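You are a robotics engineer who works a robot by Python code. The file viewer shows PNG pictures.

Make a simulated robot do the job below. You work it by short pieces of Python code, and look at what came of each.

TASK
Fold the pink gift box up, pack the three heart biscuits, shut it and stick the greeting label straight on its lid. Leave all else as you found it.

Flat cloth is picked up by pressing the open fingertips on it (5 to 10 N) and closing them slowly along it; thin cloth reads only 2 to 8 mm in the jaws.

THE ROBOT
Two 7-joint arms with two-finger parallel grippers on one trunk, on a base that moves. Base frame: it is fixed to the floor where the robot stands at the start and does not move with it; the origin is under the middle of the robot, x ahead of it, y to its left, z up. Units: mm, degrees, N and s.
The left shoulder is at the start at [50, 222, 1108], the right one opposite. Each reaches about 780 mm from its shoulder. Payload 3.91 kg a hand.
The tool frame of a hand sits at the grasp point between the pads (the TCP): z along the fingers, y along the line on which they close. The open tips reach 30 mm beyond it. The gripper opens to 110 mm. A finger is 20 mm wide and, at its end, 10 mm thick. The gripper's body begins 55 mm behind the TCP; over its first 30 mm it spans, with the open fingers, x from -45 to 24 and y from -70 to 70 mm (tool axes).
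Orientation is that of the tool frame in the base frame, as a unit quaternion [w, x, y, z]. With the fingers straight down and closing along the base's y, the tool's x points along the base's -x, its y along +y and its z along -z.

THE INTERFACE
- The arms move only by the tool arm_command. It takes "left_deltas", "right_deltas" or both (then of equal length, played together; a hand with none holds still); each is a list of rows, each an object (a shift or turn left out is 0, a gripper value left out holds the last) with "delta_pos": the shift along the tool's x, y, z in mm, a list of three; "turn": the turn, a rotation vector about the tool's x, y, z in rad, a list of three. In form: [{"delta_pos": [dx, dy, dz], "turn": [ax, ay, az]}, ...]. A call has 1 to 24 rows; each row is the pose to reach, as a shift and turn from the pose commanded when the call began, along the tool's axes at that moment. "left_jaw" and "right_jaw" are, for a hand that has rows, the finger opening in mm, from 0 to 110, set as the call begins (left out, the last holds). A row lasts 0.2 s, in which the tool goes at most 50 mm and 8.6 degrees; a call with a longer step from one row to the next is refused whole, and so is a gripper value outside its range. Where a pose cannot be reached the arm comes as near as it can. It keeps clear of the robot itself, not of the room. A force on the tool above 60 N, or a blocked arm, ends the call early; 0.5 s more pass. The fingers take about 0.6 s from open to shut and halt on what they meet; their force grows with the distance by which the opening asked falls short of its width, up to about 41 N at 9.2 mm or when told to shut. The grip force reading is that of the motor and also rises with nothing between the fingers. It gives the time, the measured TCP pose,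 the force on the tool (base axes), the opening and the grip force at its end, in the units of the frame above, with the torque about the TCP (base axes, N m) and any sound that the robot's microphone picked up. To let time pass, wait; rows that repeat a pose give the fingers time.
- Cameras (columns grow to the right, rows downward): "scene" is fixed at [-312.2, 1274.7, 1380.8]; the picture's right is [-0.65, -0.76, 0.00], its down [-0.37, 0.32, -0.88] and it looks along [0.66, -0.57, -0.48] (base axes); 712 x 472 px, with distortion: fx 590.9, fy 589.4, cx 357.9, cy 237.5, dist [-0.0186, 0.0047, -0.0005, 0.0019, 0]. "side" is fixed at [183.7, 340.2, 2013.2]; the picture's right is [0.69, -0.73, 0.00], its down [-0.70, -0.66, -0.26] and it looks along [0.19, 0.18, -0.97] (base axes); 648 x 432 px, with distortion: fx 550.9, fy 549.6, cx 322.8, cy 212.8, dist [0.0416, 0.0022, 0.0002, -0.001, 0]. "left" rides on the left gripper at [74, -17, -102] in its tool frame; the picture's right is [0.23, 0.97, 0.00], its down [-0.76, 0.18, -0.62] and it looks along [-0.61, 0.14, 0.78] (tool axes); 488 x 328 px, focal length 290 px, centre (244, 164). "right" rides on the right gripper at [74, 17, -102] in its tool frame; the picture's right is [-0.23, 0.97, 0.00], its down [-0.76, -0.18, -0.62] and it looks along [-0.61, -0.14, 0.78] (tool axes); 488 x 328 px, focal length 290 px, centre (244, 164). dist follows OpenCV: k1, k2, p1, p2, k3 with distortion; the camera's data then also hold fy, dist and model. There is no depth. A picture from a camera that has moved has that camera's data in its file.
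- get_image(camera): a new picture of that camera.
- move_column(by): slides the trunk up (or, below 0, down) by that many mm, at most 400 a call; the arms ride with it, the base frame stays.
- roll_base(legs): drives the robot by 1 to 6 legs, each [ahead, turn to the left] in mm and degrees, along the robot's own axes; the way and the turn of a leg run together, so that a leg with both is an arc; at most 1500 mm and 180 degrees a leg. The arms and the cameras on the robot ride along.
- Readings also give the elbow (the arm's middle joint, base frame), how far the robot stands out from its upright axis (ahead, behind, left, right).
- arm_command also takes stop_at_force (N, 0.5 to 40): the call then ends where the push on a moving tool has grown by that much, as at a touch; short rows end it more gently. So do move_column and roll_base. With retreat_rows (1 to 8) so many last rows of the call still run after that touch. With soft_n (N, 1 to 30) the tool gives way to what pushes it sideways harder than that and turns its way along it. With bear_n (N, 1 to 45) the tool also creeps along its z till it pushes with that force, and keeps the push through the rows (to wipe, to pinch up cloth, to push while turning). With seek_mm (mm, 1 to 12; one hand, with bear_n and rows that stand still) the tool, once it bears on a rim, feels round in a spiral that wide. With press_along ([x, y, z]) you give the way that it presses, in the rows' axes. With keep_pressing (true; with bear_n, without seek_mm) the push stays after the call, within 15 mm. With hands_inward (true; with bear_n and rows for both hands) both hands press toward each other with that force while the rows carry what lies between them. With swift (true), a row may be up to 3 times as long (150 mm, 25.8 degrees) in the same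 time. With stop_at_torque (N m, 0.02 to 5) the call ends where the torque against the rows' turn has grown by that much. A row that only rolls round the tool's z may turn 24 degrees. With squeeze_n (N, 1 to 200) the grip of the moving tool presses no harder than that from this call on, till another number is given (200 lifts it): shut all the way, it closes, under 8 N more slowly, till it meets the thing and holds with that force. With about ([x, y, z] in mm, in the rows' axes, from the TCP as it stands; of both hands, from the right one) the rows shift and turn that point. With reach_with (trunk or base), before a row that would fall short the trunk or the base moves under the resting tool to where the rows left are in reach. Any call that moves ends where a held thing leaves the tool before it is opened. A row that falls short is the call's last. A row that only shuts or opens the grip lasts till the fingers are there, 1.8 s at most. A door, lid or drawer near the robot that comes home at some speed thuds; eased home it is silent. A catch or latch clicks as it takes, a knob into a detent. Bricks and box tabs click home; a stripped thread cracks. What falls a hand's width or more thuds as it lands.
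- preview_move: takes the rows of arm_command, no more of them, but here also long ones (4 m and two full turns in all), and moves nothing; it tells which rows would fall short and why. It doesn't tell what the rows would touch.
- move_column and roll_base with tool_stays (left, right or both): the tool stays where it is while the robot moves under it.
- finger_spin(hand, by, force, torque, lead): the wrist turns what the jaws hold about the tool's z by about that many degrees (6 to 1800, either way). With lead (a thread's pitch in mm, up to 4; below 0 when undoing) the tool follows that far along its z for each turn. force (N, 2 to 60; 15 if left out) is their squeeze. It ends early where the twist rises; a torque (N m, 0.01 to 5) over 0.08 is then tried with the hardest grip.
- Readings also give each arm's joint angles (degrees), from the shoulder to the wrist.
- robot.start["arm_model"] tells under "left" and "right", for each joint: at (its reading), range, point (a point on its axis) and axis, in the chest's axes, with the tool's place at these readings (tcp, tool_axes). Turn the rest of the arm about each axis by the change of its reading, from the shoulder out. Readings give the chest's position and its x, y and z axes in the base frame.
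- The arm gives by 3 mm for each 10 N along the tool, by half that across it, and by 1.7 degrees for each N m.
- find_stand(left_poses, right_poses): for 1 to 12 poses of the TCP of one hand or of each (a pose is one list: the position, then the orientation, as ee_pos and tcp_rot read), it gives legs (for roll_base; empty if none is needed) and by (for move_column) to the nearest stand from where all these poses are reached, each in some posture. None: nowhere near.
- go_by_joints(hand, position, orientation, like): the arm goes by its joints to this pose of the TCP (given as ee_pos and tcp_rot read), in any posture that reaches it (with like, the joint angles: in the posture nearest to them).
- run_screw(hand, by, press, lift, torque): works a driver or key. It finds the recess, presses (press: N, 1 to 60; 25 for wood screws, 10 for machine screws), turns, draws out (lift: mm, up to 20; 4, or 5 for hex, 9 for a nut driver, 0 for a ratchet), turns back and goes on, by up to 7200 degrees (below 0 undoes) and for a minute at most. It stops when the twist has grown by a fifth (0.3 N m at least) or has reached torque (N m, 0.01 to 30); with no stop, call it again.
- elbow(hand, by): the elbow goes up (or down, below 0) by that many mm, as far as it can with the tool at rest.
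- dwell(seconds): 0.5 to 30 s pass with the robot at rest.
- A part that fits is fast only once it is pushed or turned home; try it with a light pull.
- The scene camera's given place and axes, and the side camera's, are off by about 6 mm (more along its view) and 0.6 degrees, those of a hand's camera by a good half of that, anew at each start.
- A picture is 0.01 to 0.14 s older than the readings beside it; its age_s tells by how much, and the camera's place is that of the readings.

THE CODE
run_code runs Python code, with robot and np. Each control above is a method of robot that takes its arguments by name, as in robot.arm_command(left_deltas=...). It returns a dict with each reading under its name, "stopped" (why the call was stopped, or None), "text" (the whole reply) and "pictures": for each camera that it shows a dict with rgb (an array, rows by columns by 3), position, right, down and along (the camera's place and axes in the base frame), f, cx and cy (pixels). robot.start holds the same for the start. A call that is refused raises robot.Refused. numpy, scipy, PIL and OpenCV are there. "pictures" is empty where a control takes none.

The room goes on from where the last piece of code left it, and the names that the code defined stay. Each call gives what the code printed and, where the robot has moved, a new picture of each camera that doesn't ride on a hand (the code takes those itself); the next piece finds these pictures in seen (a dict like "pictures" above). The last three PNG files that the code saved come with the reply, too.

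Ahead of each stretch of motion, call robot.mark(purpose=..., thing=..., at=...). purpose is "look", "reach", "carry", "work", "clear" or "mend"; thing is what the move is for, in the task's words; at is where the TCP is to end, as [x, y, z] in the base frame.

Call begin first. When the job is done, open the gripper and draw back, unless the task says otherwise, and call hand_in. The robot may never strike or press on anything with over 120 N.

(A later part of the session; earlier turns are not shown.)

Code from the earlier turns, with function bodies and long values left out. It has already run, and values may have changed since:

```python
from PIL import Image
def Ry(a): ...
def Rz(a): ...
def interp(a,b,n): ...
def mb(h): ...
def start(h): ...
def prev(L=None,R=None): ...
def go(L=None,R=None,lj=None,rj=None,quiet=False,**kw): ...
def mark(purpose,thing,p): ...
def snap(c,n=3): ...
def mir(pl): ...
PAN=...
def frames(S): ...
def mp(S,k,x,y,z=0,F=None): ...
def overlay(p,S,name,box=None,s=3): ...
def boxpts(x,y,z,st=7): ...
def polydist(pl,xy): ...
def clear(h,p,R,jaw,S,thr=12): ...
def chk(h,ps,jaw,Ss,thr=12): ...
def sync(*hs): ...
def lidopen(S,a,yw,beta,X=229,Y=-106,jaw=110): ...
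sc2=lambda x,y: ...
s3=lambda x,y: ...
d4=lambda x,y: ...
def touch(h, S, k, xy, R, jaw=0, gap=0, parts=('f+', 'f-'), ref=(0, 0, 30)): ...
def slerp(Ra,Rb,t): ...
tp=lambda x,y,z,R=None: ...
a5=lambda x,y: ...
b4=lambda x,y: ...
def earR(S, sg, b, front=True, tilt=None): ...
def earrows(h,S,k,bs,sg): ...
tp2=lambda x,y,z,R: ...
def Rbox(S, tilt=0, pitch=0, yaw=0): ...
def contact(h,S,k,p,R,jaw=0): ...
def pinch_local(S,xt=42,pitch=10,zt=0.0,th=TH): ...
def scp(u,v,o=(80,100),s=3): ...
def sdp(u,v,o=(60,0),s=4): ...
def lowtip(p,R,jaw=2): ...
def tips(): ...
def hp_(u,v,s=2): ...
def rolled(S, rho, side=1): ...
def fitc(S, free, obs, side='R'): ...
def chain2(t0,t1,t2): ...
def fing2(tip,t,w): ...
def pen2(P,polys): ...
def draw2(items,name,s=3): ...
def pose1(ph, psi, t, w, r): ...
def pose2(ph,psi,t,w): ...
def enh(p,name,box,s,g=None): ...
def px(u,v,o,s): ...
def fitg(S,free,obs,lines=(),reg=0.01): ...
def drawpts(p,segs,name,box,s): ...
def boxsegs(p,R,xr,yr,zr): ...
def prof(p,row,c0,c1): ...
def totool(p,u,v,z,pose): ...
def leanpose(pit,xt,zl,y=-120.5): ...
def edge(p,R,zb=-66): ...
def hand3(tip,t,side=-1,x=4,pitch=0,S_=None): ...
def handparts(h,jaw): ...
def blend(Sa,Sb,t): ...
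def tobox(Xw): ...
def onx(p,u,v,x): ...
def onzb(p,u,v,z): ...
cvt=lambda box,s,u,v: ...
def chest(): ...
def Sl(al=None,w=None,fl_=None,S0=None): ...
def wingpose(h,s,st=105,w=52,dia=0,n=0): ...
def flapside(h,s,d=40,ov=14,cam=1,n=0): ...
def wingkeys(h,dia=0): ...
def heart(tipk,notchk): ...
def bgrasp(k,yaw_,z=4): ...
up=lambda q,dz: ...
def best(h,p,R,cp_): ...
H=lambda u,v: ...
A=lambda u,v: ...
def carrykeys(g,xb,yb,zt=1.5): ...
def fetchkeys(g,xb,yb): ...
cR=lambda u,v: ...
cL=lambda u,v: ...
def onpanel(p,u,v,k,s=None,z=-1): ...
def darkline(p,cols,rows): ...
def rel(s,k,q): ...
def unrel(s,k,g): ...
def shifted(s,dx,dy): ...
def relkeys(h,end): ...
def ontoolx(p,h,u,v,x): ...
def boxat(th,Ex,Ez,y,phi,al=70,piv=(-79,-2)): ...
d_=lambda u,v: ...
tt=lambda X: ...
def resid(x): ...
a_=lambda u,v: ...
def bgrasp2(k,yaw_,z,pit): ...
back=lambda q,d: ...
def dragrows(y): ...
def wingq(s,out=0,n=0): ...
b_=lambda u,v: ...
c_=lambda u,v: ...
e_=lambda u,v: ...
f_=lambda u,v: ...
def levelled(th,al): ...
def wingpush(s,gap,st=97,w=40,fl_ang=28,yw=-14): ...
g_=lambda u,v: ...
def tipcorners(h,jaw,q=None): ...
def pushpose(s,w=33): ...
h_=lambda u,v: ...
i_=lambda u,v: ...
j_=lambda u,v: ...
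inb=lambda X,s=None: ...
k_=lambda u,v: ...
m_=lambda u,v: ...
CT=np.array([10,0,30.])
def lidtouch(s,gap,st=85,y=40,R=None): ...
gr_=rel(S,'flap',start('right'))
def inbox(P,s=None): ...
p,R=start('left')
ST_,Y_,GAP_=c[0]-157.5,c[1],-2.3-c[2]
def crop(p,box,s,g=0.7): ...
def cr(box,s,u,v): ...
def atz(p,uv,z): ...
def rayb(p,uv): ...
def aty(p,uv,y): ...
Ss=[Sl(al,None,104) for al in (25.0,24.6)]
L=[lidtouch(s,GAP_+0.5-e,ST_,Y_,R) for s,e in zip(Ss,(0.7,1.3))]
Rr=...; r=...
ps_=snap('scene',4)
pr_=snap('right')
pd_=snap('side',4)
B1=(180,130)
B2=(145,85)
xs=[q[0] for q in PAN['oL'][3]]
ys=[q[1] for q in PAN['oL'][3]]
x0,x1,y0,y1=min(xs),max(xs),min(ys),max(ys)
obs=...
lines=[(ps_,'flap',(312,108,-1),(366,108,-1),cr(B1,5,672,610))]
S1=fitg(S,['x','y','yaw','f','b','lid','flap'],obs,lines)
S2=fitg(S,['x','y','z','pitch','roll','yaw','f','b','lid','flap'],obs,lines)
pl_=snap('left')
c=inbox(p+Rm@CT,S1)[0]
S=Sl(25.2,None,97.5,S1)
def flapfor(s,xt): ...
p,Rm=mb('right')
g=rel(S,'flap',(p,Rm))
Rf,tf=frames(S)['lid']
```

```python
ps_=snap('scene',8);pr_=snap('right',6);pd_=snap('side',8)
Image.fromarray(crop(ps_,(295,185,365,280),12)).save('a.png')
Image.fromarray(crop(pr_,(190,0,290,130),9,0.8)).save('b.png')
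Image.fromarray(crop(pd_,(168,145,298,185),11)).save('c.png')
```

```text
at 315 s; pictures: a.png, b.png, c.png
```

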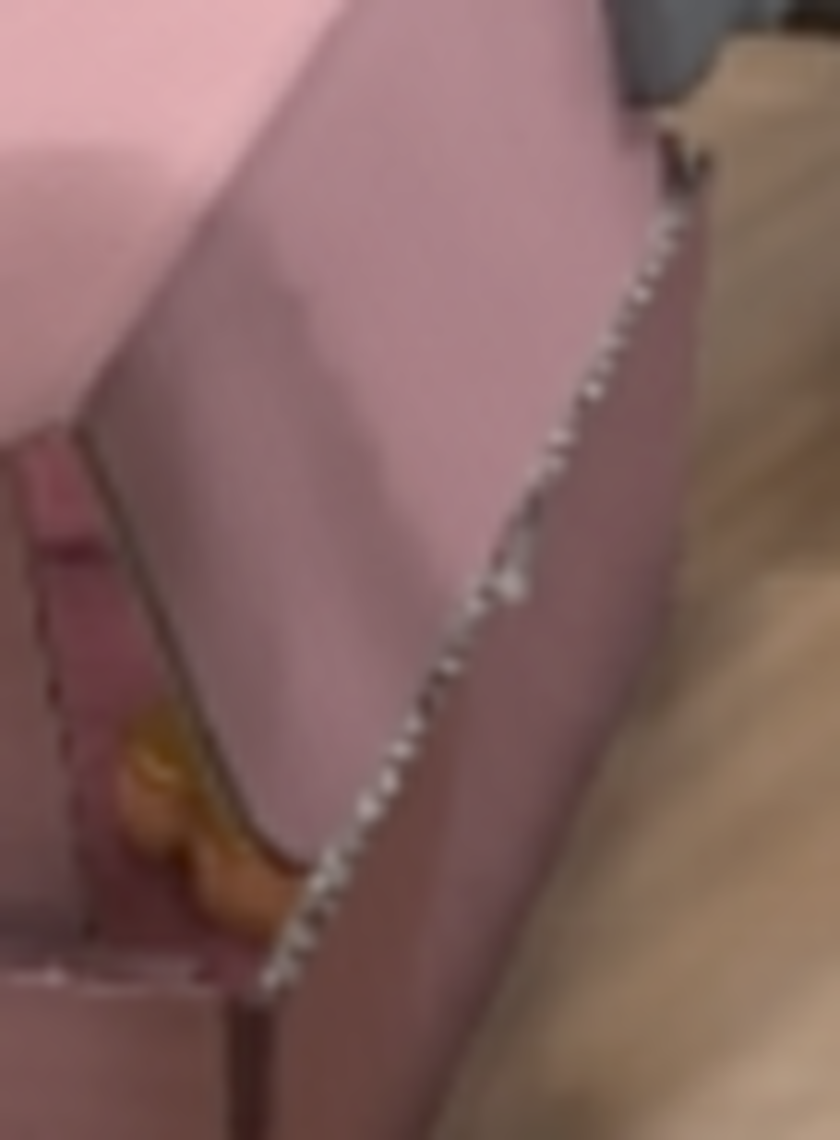

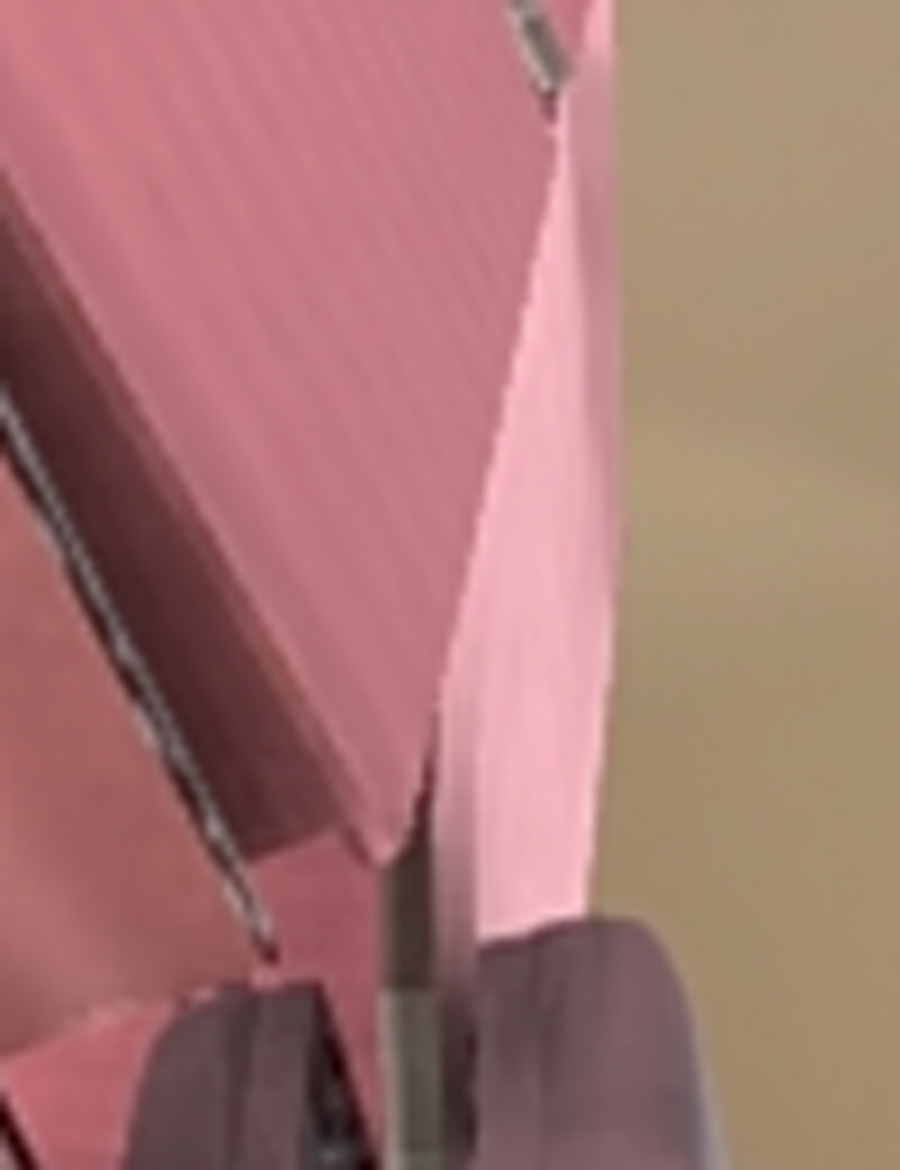

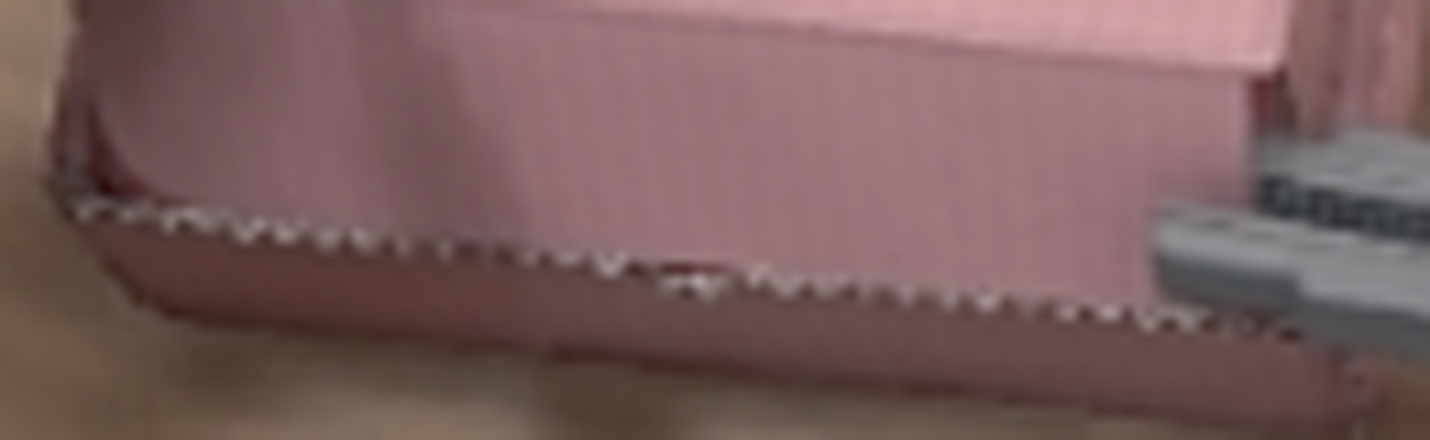

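```python
S=Sl(26,None,97.8,S1)
p,Rm=start('right');g=rel(S,'flap',(p,Rm));print(g[0])
pl,Rl=start('left');Rf,tf=frames(S)['lid'];c=Rf.T@(pl+Rl@CT-tf);ST_,Y_,GAP_=c[0]-157.5,c[1],-2.3-c[2];print(ST_,Y_,GAP_)
Rid=np.array([[1,0,0],[0,0,1.],[0,-1,0]])
pc=g[0]+g[1]@np.array([0,0,22.])   # middle of the pinch, in the flap's frame
def rpose(s,t):
    Rg=interp((pc,g[1]),(pc,Rid),100)[max(0,int(t*100)-1)][1]
    return unrel(s,'flap',(pc-Rg@np.array([0,0,22.]),Rg))
seq=[(26,99.5,.3),(26,101.5,.6),(25.5,102,.8),(24.5,102,.85),(23.4,101,.85),(22.6,99,.85),(22.3,97.2,.85)]
Ss=[Sl(a,None,f) for a,f,t in seq];Rr=[rpose(s,q[2]) for s,q in zip(Ss,seq)];L=[lidtouch(s,GAP_-0.15*i,ST_,Y_,Rl) for i,s in enumerate(Ss)]
for s,q in zip(Ss,Rr): print(inbox(q[0]),np.round(q[1][:,0],2),np.round(q[1][:,2],2),inbox(mp(s,'flap',384,0,-2.3)),[o for o in clear('right',*q,2.2,s,6) if o[1]!='flap'])
t=prev(L,Rr)
```

```text
[ 355.2 -120.7   -1.7]
75.56827706208676 74.7069285288469 0.2799555304395751
[[ -72.9 -120.8  104.1]] [-0.2 -0.  -1. ] [-0.2  1.   0. ] [[-82.2   0.   76.6]] [('f-', 'wR', 1), ('cam', 'table', 2)]
[[ -70.9 -120.8  103.8]] [-0.2 -0.1 -1. ] [-0.3  1.   0. ] [[-79.8  -0.   75.8]] [('f-', 'wR', 0), ('cam', 'table', 2)]
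[[ -70.3 -120.8  102.4]] [-0.2 -0.1 -1. ] [-0.3  1.   0. ] [[-79.1   0.   74.3]] [('f-', 'wR', 0), ('cam', 'table', 1)]
[[ -70.7 -120.8   99.8]] [-0.2 -0.1 -1. ] [-0.3  1.   0. ] [[-79.1   0.   71.6]] [('f-', 'wR', 0), ('cam', 'table', -2)]
[[ -71.8 -120.8   97.1]] [-0.2 -0.1 -1. ] [-0.3  1.   0. ] [[-80.1  -0.   68.8]] [('f-', 'wR', 0), ('f-', 'oR', 4), ('f-', 'sR', 4), ('f-', 'iR', 4), ('cam', 'table', -4)]
[[ -73.5 -120.8   95.3]] [-0.2 -0.1 -1. ] [-0.3  1.   0. ] [[-82.5   0.   67.2]] [('f+', 'oR', 6), ('f+', 'iR', 6), ('f-', 'wR', 0), ('f-', 'oR', 2), ('f-', 'sR', 2), ('f-', 'iR', 2), ('cam', 'table', -6)]
[[ -74.9 -120.8   94.8]] [-0.2 -0.1 -1. ] [-0.3  1.   0. ] [[-84.6  -0.   66.9]] [('f+', 'oR', 5), ('f+', 'iR', 6), ('f-', 'eFR', 5), ('f-', 'wR', 0), ('f-', 'oR', 1), ('f-', 'sR', 1), ('f-', 'iR', 1), ('cam', 'table', -5)]
PREVIEW 7 7 every row is in reach
at 315 s; pictures: scene, side
```

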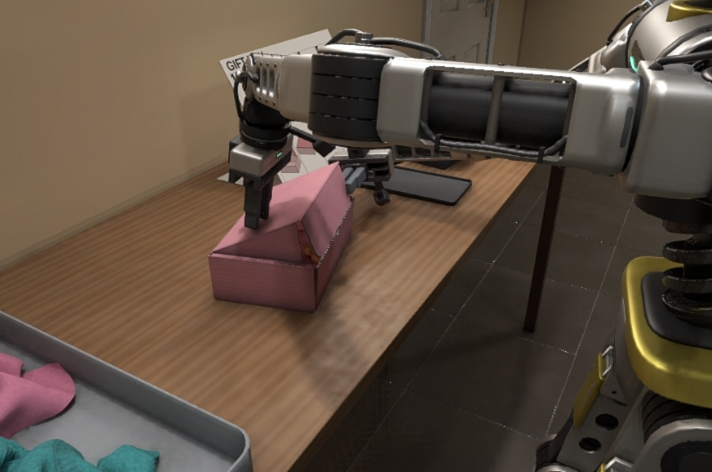

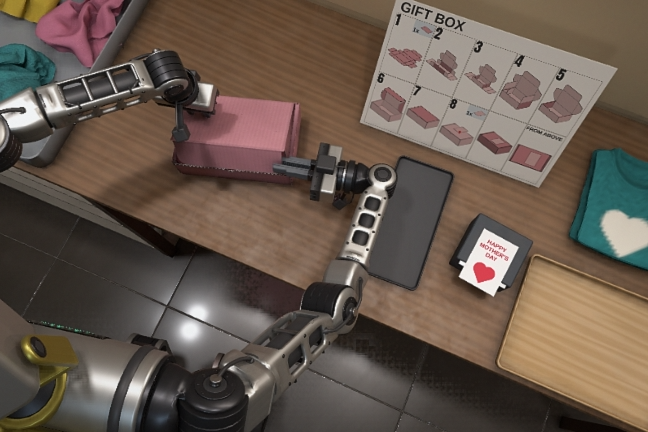

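```python
p,Rm=start('right');cpt=p+Rm@np.array([0,0,22.])
for sg in(1,-1):
    R9=Rm@Ry(sg*9)
    if R9[2,2]<-0.1: break
print(sg,R9[:,2])
R0_=[(cpt-[0,0,.5*k]-(Rm@Ry(sg*4.5*k))@np.array([0,0,22.]),Rm@Ry(sg*4.5*k)) for k in(1,2)]
g=rel(S,'flap',R0_[-1]);Rid=np.array([[1,0,0],[0,0,1.],[0,-1,0]])@Ry(sg*9);pc=g[0]+g[1]@np.array([0,0,22.])
seq=[(26,99.5,.3),(25.9,101,.6),(25.4,101.5,.8),(24.3,101.5,.85),(23,100.5,.85),(21.8,98.7,.85),(21.3,97.2,.85)]
Ss=[Sl(a,None,f) for a,f,t in seq];Rr=[rpose(s,q[2]) for s,q in zip(Ss,seq)];L=[lidtouch(s,GAP_-0.15*i,ST_,Y_,Rl) for i,s in enumerate(Ss)]
for s,q in zip(Ss,Rr): print(inbox(q[0]),inbox(mp(s,'flap',384,0,-2.3)),[o for o in clear('right',*q,2.2,s,12) if o[1] in('table','sR','oR','f','wR')])
t=prev(None,R0_+Rr)
if 'every row is in reach' in t:
    mark('mend','front flap of the gift box lid',Rr[-1][0])
    r=go(None,R0_,stop_at_force=6)
    if not r['stopped']:
        r=go(L,Rr,rj=0,stop_at_force=8)
        if not r['stopped']: S=Ss[-1]
    ps_=snap('scene',4);pr_=snap('right');pd_=snap('side',4)
    Image.fromarray(overlay(ps_,S,None,(180,130,400,340),5)).save('a.png')
    Image.fromarray(crop(pd_,(145,85,315,190),8)).save('b.png')
    Image.fromarray(crop(pr_,(0,0,488,328),2,0.8)).save('c.png')
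```

```text
1 [-0.2  1.  -0.2]
[[ -72.2 -120.6  106.5]] [[-82.2   0.   76.6]] [('f-', 'wR', 0)]
[[ -70.5 -120.6  106. ]] [[-80.4  -0.   75.7]] [('f+', 'wR', 11), ('f-', 'wR', 0)]
[[ -69.9 -120.6  104.6]] [[-79.7   0.   74.2]] [('f+', 'wR', 10), ('f-', 'wR', 0), ('f-', 'oR', 11), ('f-', 'sR', 11)]
[[ -70.3 -120.6  101.7]] [[-79.7   0.   71.2]] [('f+', 'wR', 10), ('f+', 'sR', 11), ('f-', 'wR', 0), ('f-', 'oR', 9), ('f-', 'sR', 8)]
[[ -71.5 -120.6   98.5]] [[-80.7   0.   67.9]] [('f+', 'f', 9), ('f+', 'wR', 11), ('f+', 'oR', 9), ('f+', 'sR', 8), ('f-', 'wR', 0), ('f-', 'oR', 6), ('f-', 'sR', 5)]
[[ -73.2 -120.6   95.6]] [[-82.7   0.   65. ]] [('f+', 'f', 5), ('f+', 'wR', 12), ('f+', 'oR', 6), ('f+', 'sR', 5), ('f-', 'f', 11), ('f-', 'wR', 0), ('f-', 'oR', 2), ('f-', 'sR', 2)]
[[ -74.3 -120.6   94.5]] [[-84.4  -0.   64.1]] [('f+', 'f', 4), ('f+', 'oR', 5), ('f+', 'sR', 4), ('f-', 'f', 9), ('f-', 'wR', -1), ('f-', 'oR', 1), ('f-', 'sR', 0)]
PREVIEW 0 9 every row is in reach
  > right joints allow a turn about the tool's z of: [270.0, -80.0]
t=315.6 left: tcp [ 87.8  54.4 142.6] z [0.17, 0.03, -0.99] x [-0.96, -0.22, -0.17] F [ 0.7 -0.7  1.7] T [-0.05, -0.01, 0.03] jaw 24.2 0.9 q [91, 2, -103, 54, 91, -74, 55]
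t=315.6 right: tcp [  58.7 -158.9  105.9] z [-0.24, 0.96, -0.15] x [-0.12, -0.18, -0.98] F [ 1.   0.7 -0.5] T [-0.01, 0.14, 0.06] jaw 7.0 5.5 q [40, 29, -25, 48, 118, -95, -89]
  > left joints allow a turn about the tool's z of: [220.0, -110.0]
  > right joints allow a turn about the tool's z of: [270.0, -80.0]
t=317.4 left: tcp [ 84.   54.6 136.4] z [0.17, 0.04, -0.98] x [-0.96, -0.23, -0.17] F [1.9 2.  4.1] T [0.0, -0.05, 0.03] jaw 23.9 0.1 q [90, 3, -104, 55, 90, -73, 56]
t=317.4 right: tcp [  58.3 -159.2   94.8] z [-0.32, 0.93, -0.14] x [-0.16, -0.21, -0.97] F [-1.  -1.4 -0.7] T [0.13, 0.16, 0.06] jaw 1.7 35.3 q [46, 25, -28, 34, 116, -102, -93]
at 317 s; pictures: scene, side, a.png, b.png, c.png
```

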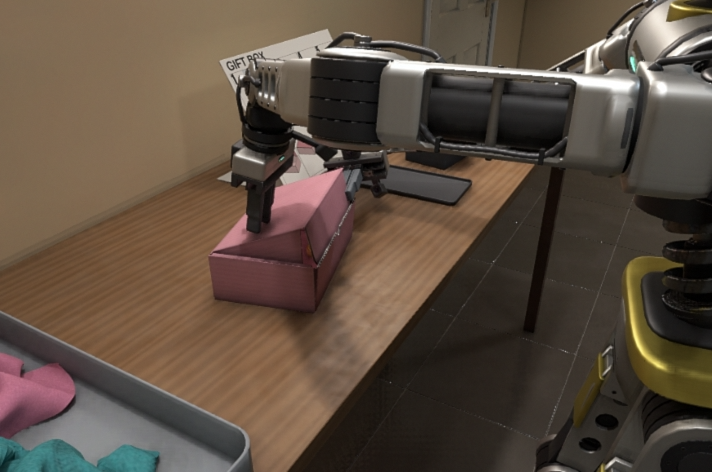

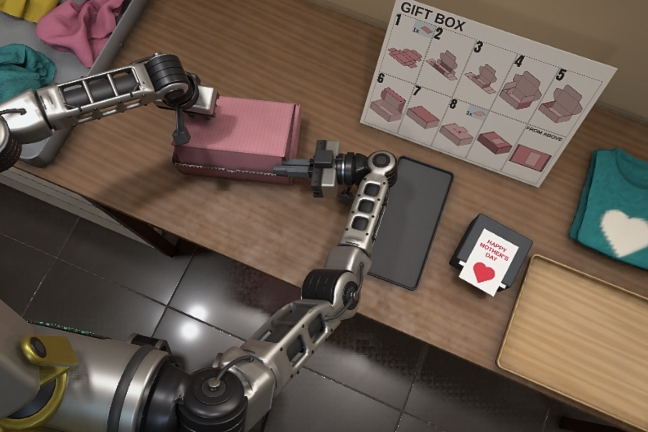

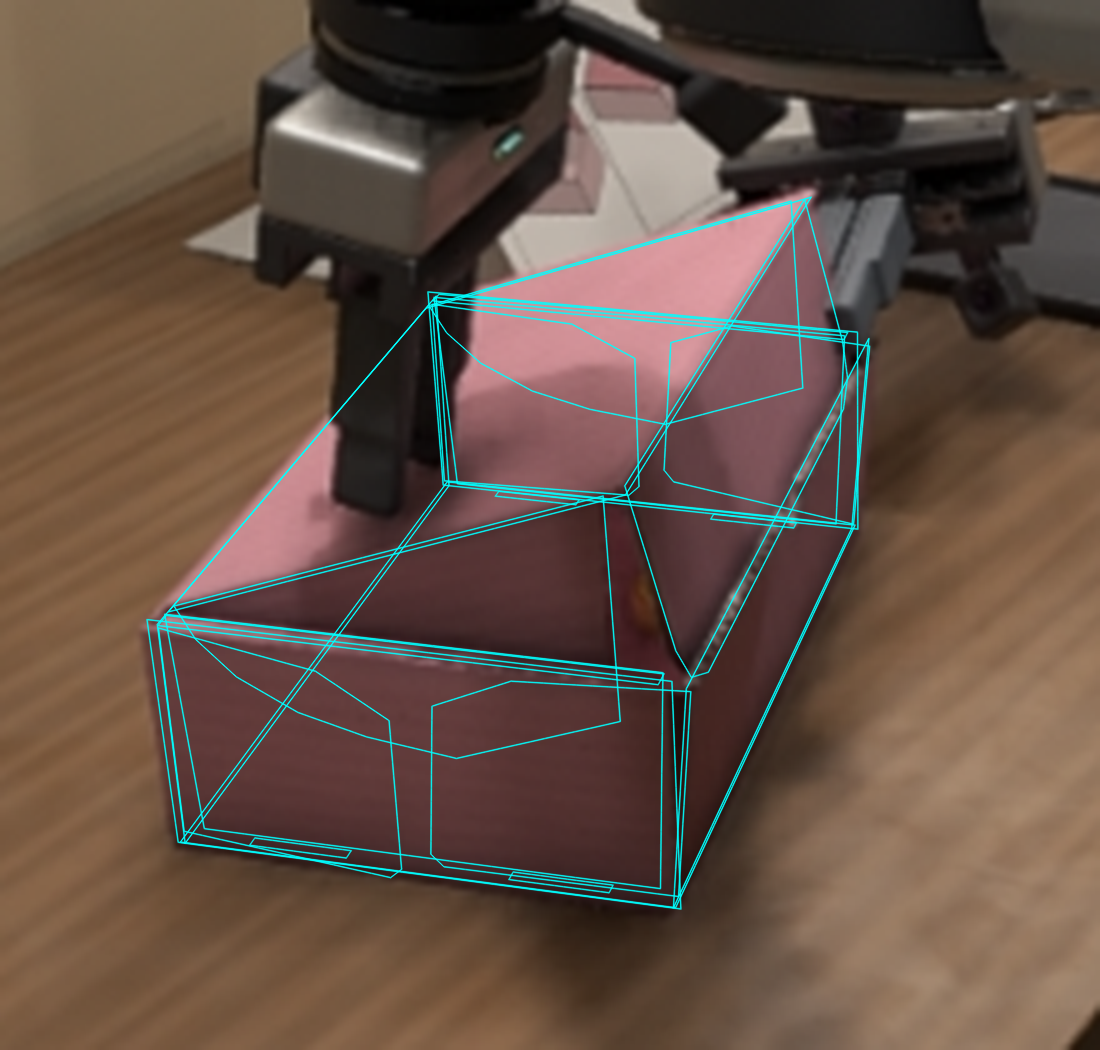

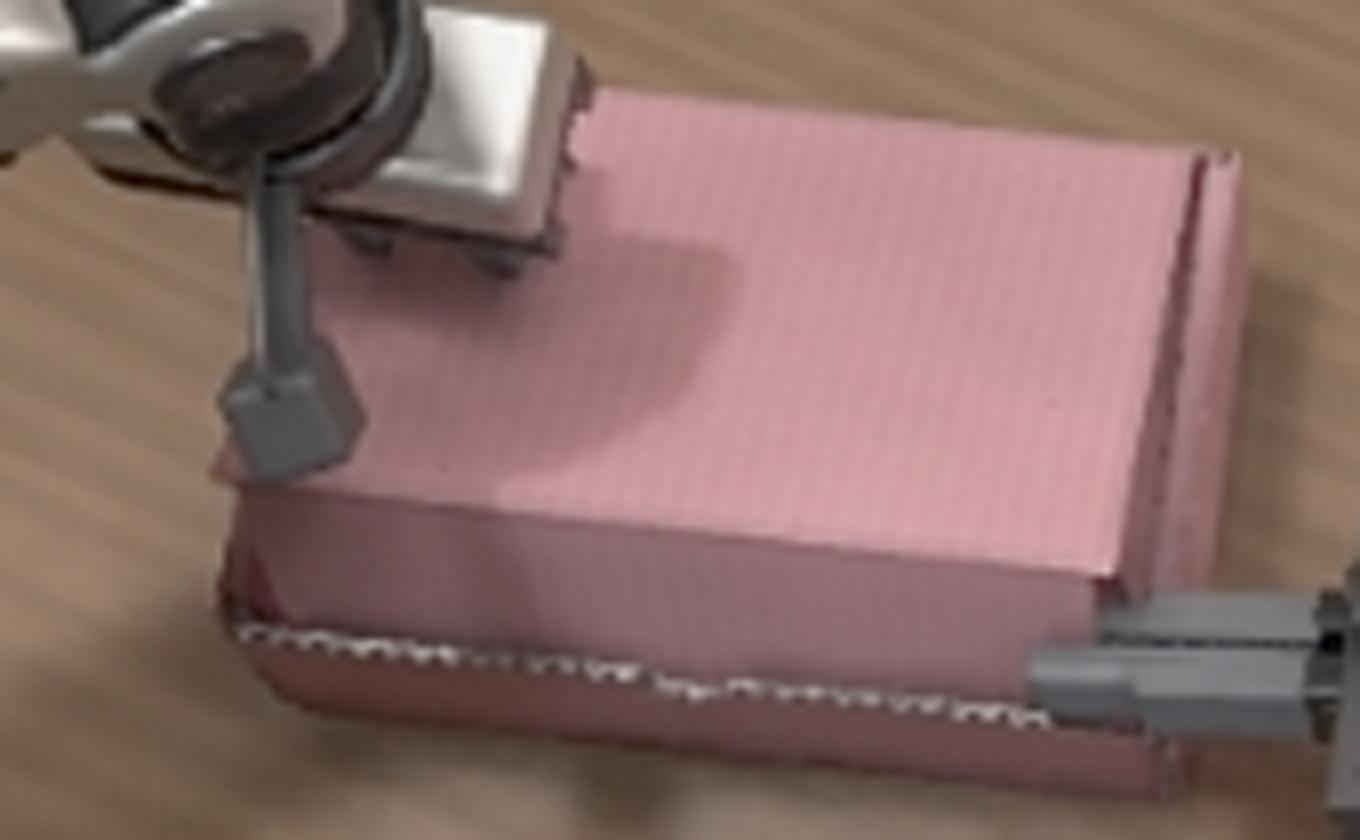

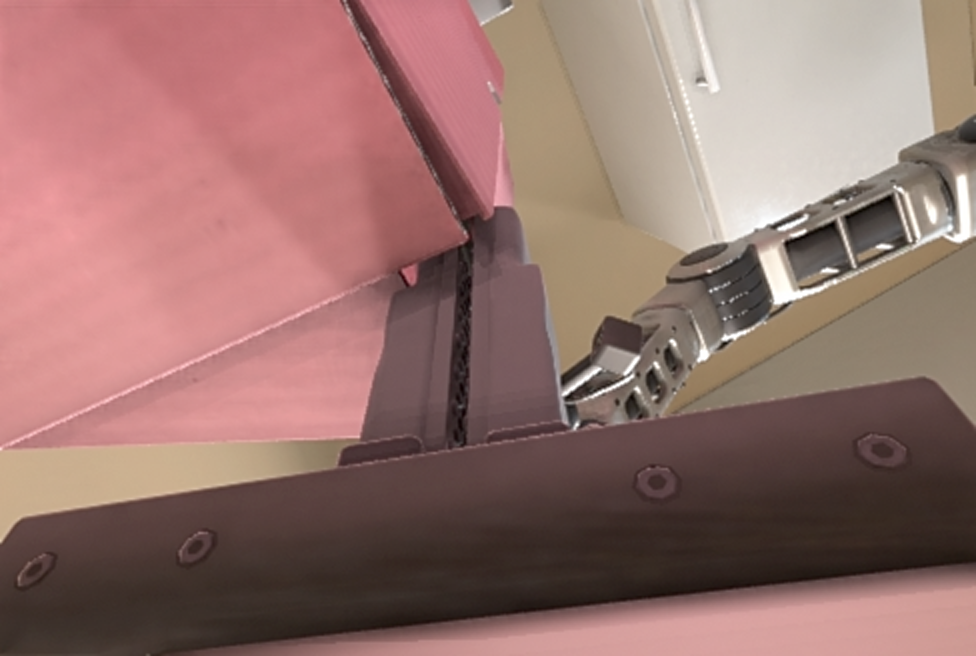

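```python
p,Rm=start('right');ex=Rz(S['yaw'])@np.array([1.,0,0]);z=Rm[:,2]
Rr=[(p-2*ex,Rm),(p-3*ex,Rm),(p-3*ex-5*z,Rm),(p-3*ex-10*z,Rm),(p-3*ex-15*z,Rm),(p-3.5*ex-20*z,Rm),(p-4*ex-25*z,Rm),(p-5*ex-30*z,Rm),(p-6*ex-35*z,Rm)]
pl,Rl=start('left');L=[(pl-[0,0,min(1.2,.6*(i+1))],Rl) for i in range(len(Rr))]
t=prev(L,Rr)
if 'every row is in reach' in t:
    mark('clear','front flap of the gift box lid',Rr[-1][0])
    r=go(L,Rr,rj=10,stop_at_force=6)
    ps_=snap('scene',4);pr_=snap('right');pd_=snap('side',4)
    Image.fromarray(overlay(ps_,S,None,(180,130,400,340),5)).save('a.png')
    Image.fromarray(crop(pd_,(145,85,315,190),8)).save('b.png')
    Image.fromarray(overlay(pr_,S,None,None,2)).save('c.png')
```

```text
PREVIEW 9 9 every row is in reach
STOPPED: stopped in row 4 (left hand): the force on the tool changed by as much as was asked; the commanded pose now lies on the row's line, as far along as the tool got
  > left joints allow a turn about the tool's z of: [220.0, -110.0]
  > right joints allow a turn about the tool's z of: [270.0, -80.0]
  > stopped in row 4 (left hand): the force on the tool changed by as much as was asked; the commanded pose now lies on the row's line, as far along as the tool got
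t=318.8 left: tcp [ 82.   53.5 136. ] z [0.17, 0.03, -0.99] x [-0.96, -0.22, -0.17] F [ 1.  -0.7  1. ] T [-0.02, -0.02, -0.01] jaw 24.0 0.1 q [90, 3, -104, 56, 90, -73, 56]
t=318.8 right: tcp [  57.1 -160.2   95.1] z [-0.31, 0.94, -0.15] x [-0.16, -0.21, -0.96] F [-0.2 -0.3 -0.1] T [0.02, -0.04, -0.02] jaw 9.4 0.0 q [45, 26, -27, 37, 116, -102, -92]
at 319 s; pictures: scene, side, a.png, b.png, c.png
```

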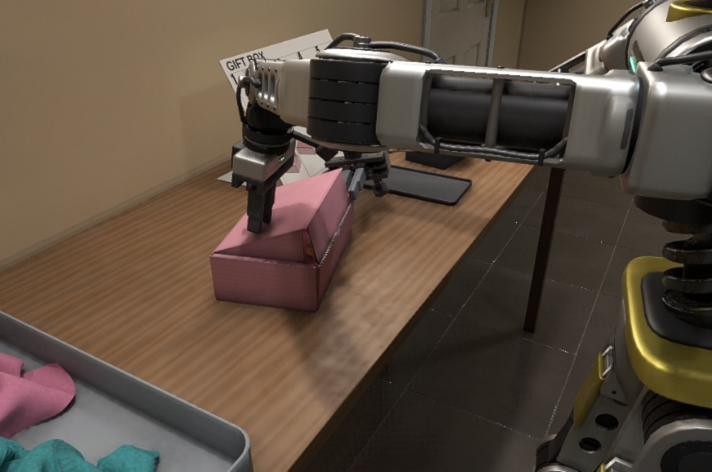

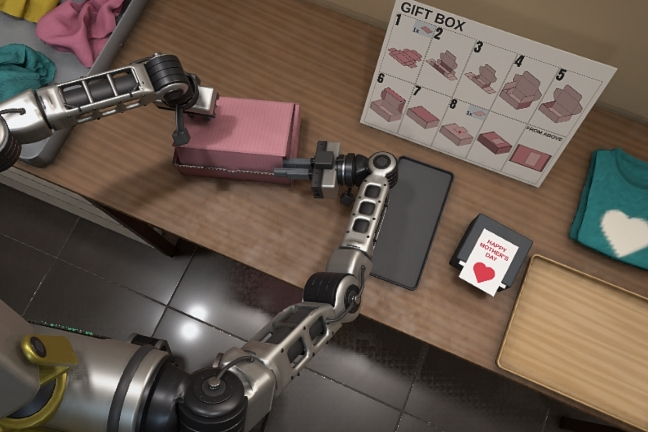

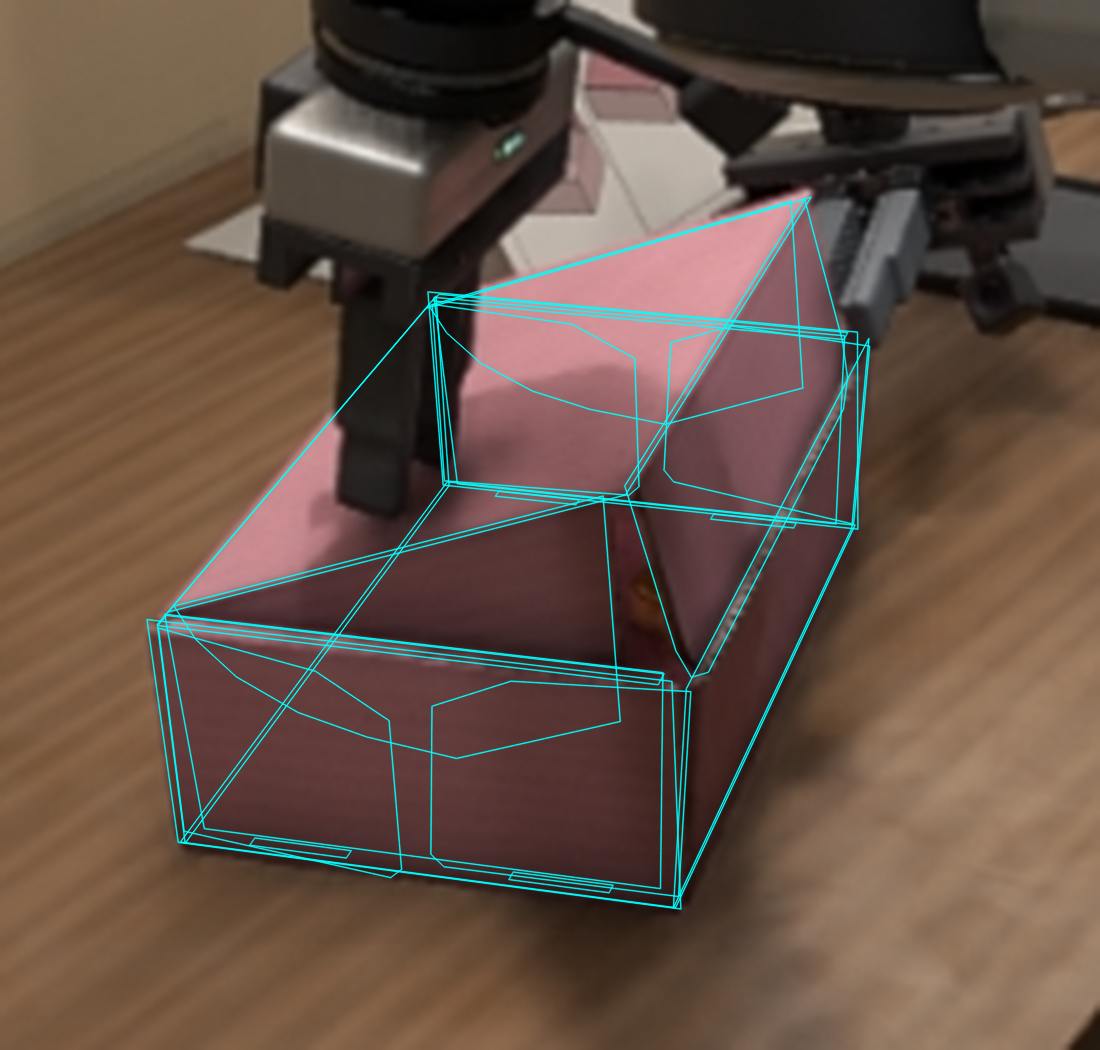

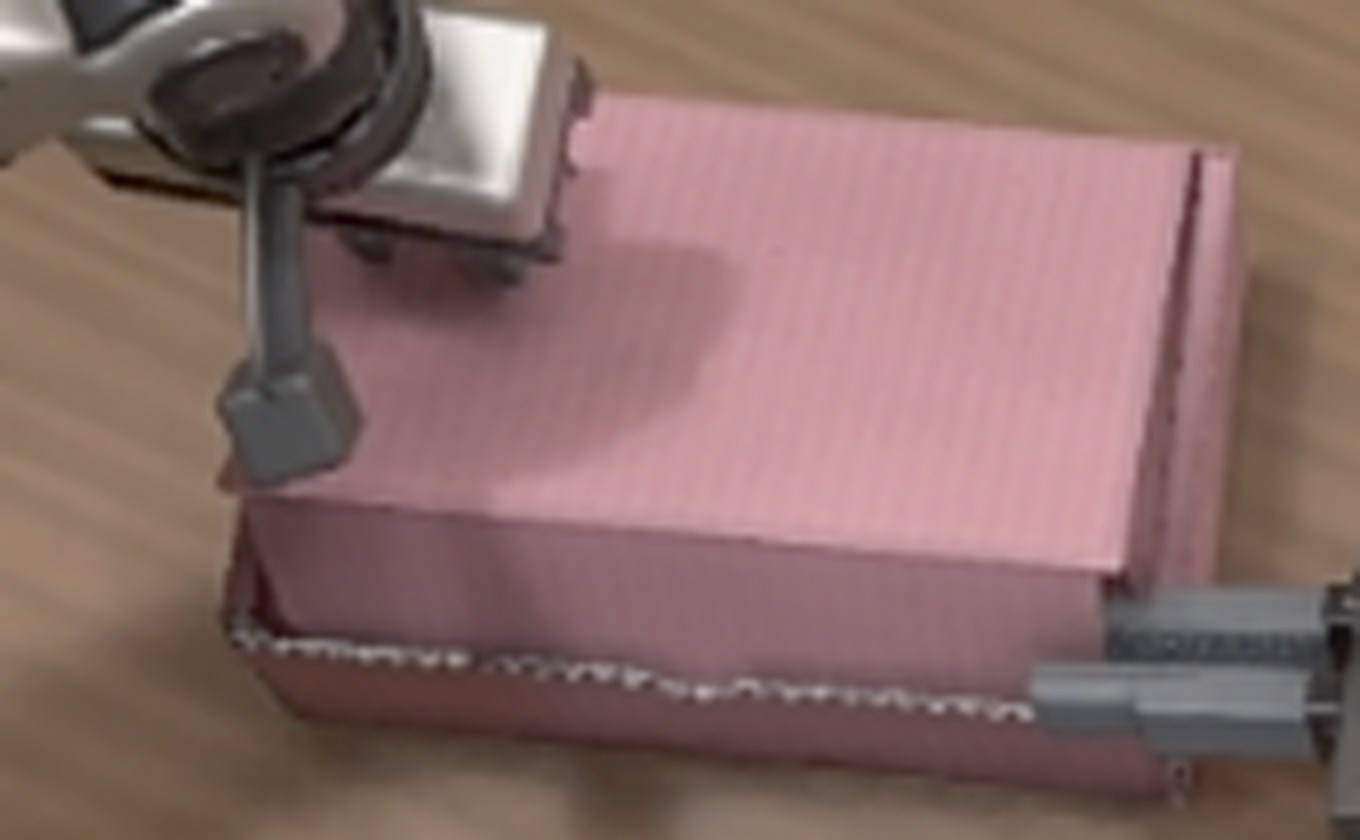

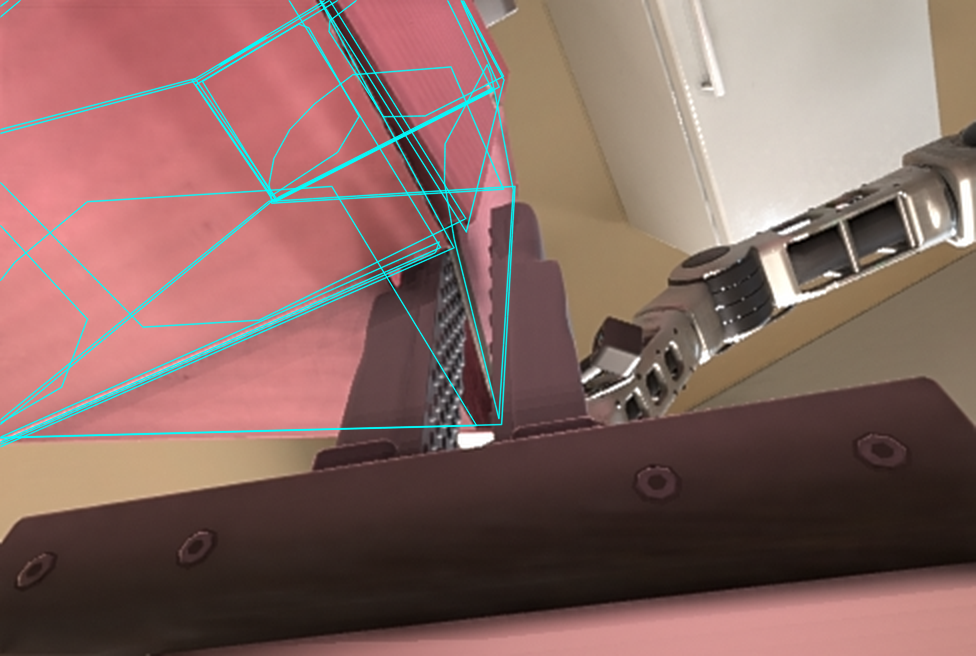

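```python
sync('left','right')
p,Rm=start('right');ex=Rz(S['yaw'])@np.array([1.,0,0]);z=Rm[:,2]
Rr=[(p-e*ex-d*z,Rm) for e,d in((.4,3),(.8,8),(1,13),(1,18),(1.5,23),(2.5,28),(4,33))]
mark('clear','front flap of the gift box lid',Rr[-1][0])
r=go(None,Rr,stop_at_force=5)
ps_=snap('scene',4);pr_=snap('right');pd_=snap('side',4)
Image.fromarray(overlay(ps_,S,None,(180,130,400,340),5)).save('a.png')
Image.fromarray(crop(pd_,(145,85,315,190),8)).save('b.png')
Image.fromarray(overlay(pr_,S,None,None,2)).save('c.png')
```

```text
> right joints allow a turn about the tool's z of: [270.0, -70.0]
t=320.7 left: tcp [ 82.1  53.7 136.1] z [0.17, 0.03, -0.99] x [-0.96, -0.22, -0.17] F [-0.8  1.3 -0.3] T [-0.03, 0.01, 0.01] jaw 24.0 0.1 q [90, 3, -104, 56, 90, -73, 56]
t=320.7 right: tcp [  62.4 -194.8  100.3] z [-0.31, 0.94, -0.15] x [-0.16, -0.21, -0.96] F [ 0.3 -0.2  0. ] T [-0.03, -0.01, 0.01] jaw 9.4 0.0 q [49, 27, -27, 30, 115, -107, -95]
at 321 s; pictures: scene, side, a.png, b.png, c.png
```

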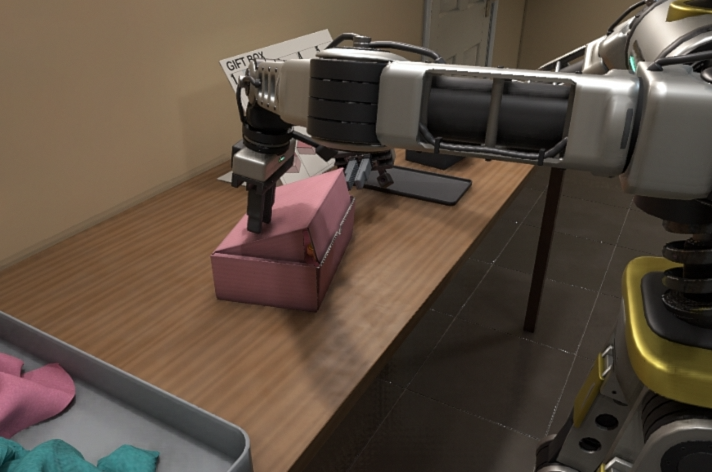

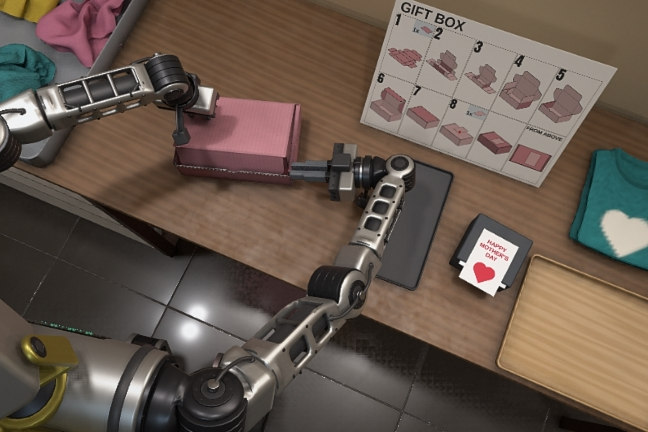

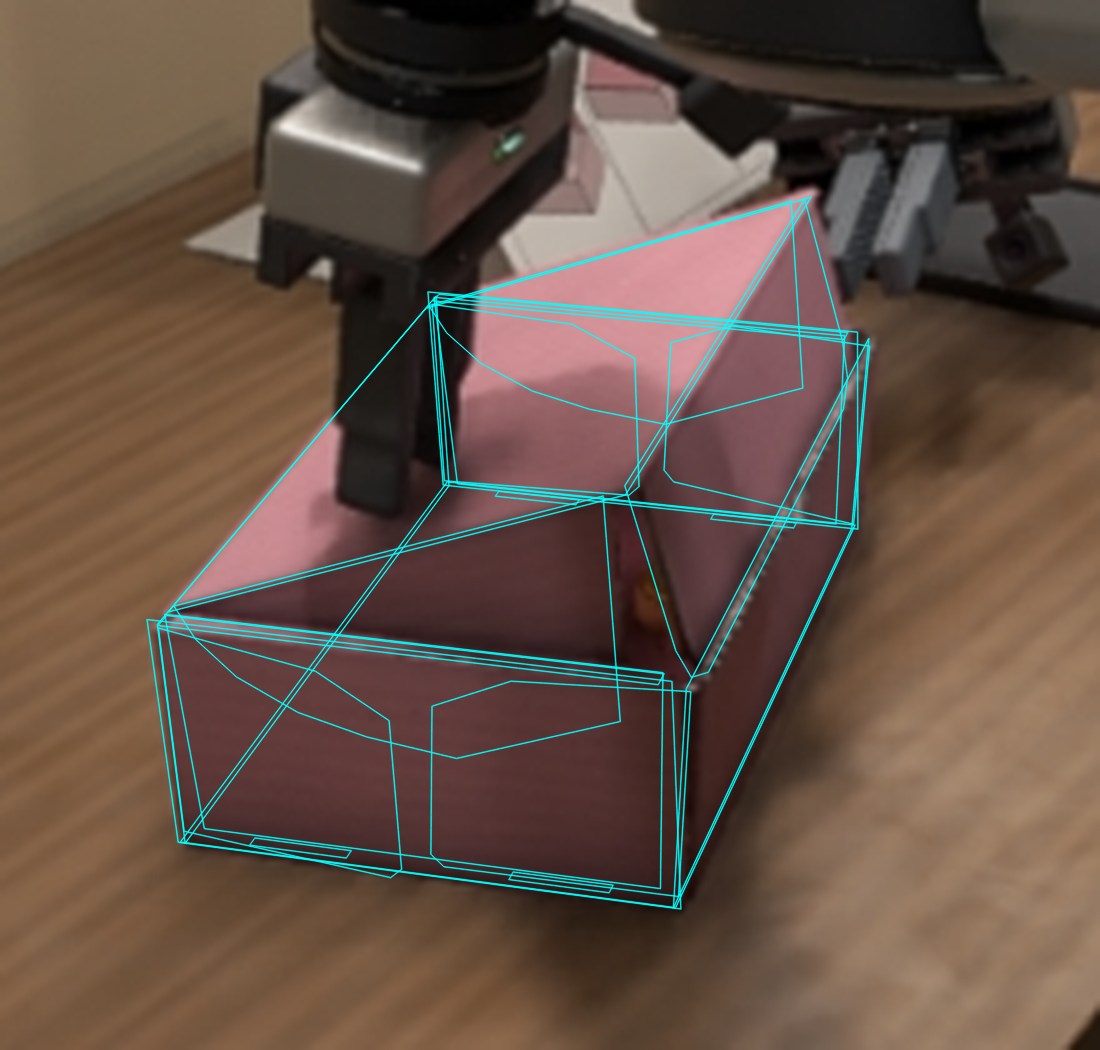

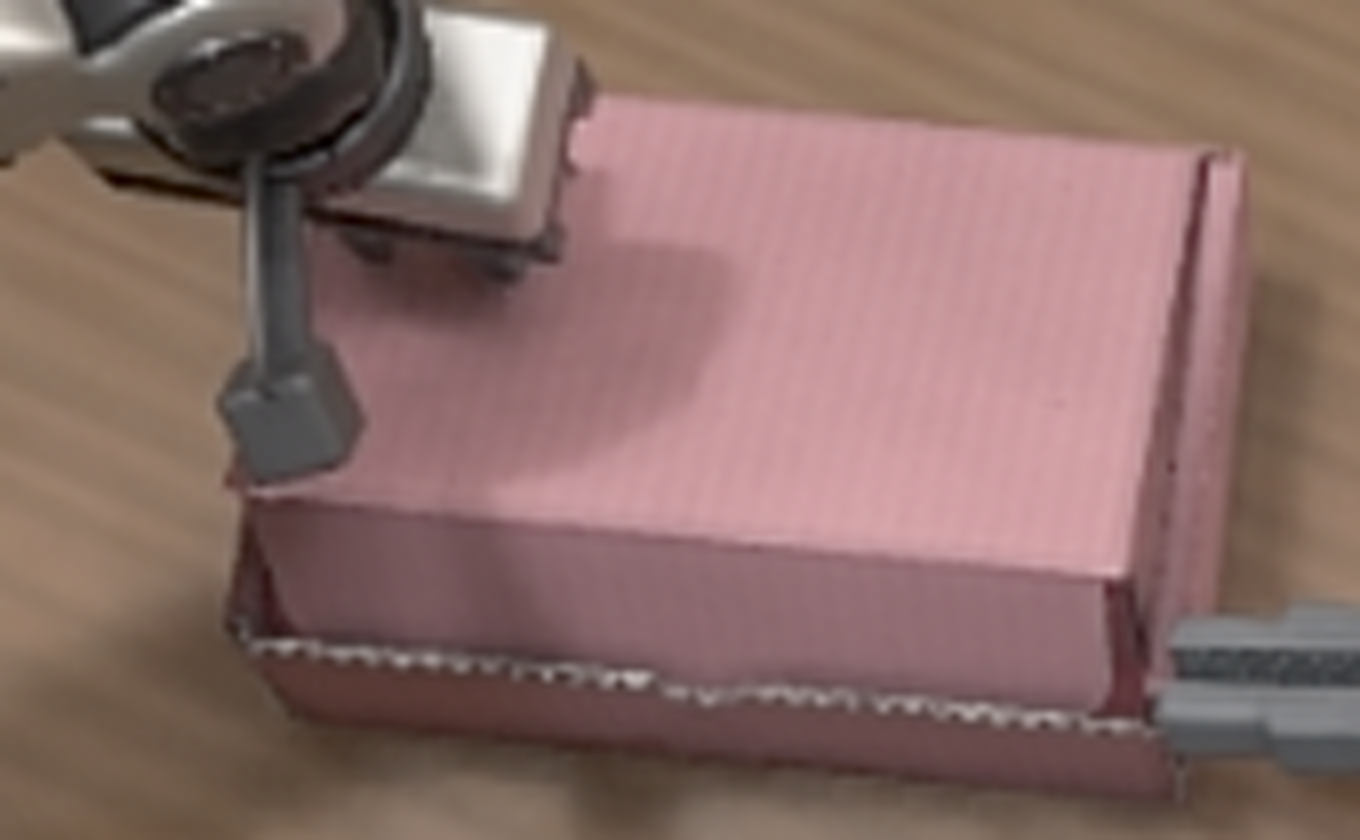

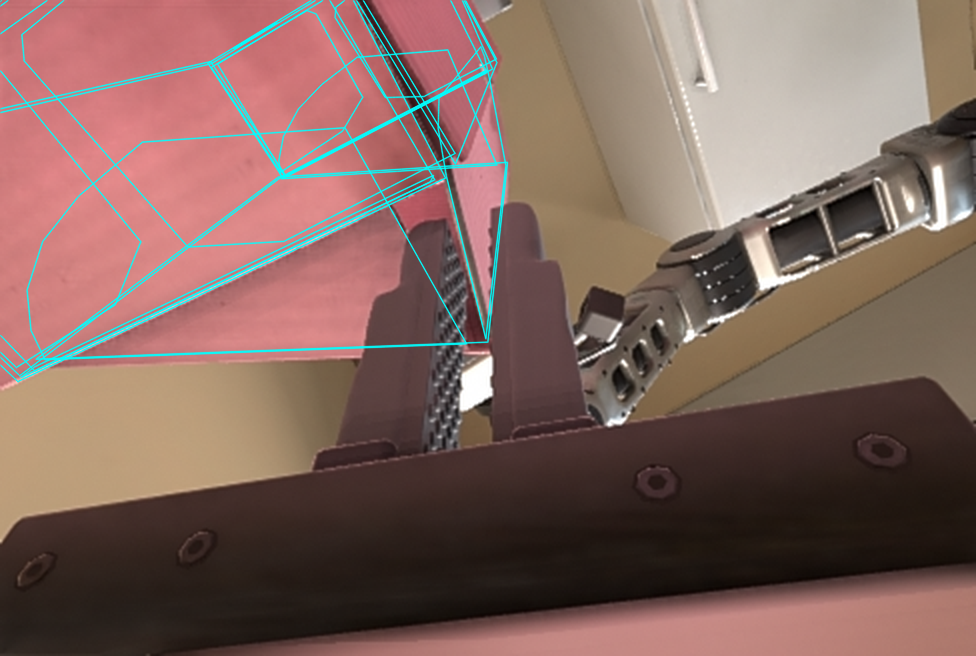

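```python
B1=(180,130);B2=(145,85)
ps_=snap('scene',6);pd_=snap('side',6)
Image.fromarray(crop(ps_,(180,130,400,340),5)).save('a.png')
Image.fromarray(crop(pd_,(145,85,315,190),8)).save('b.png')
```

```text
at 321 s; pictures: a.png, b.png
```

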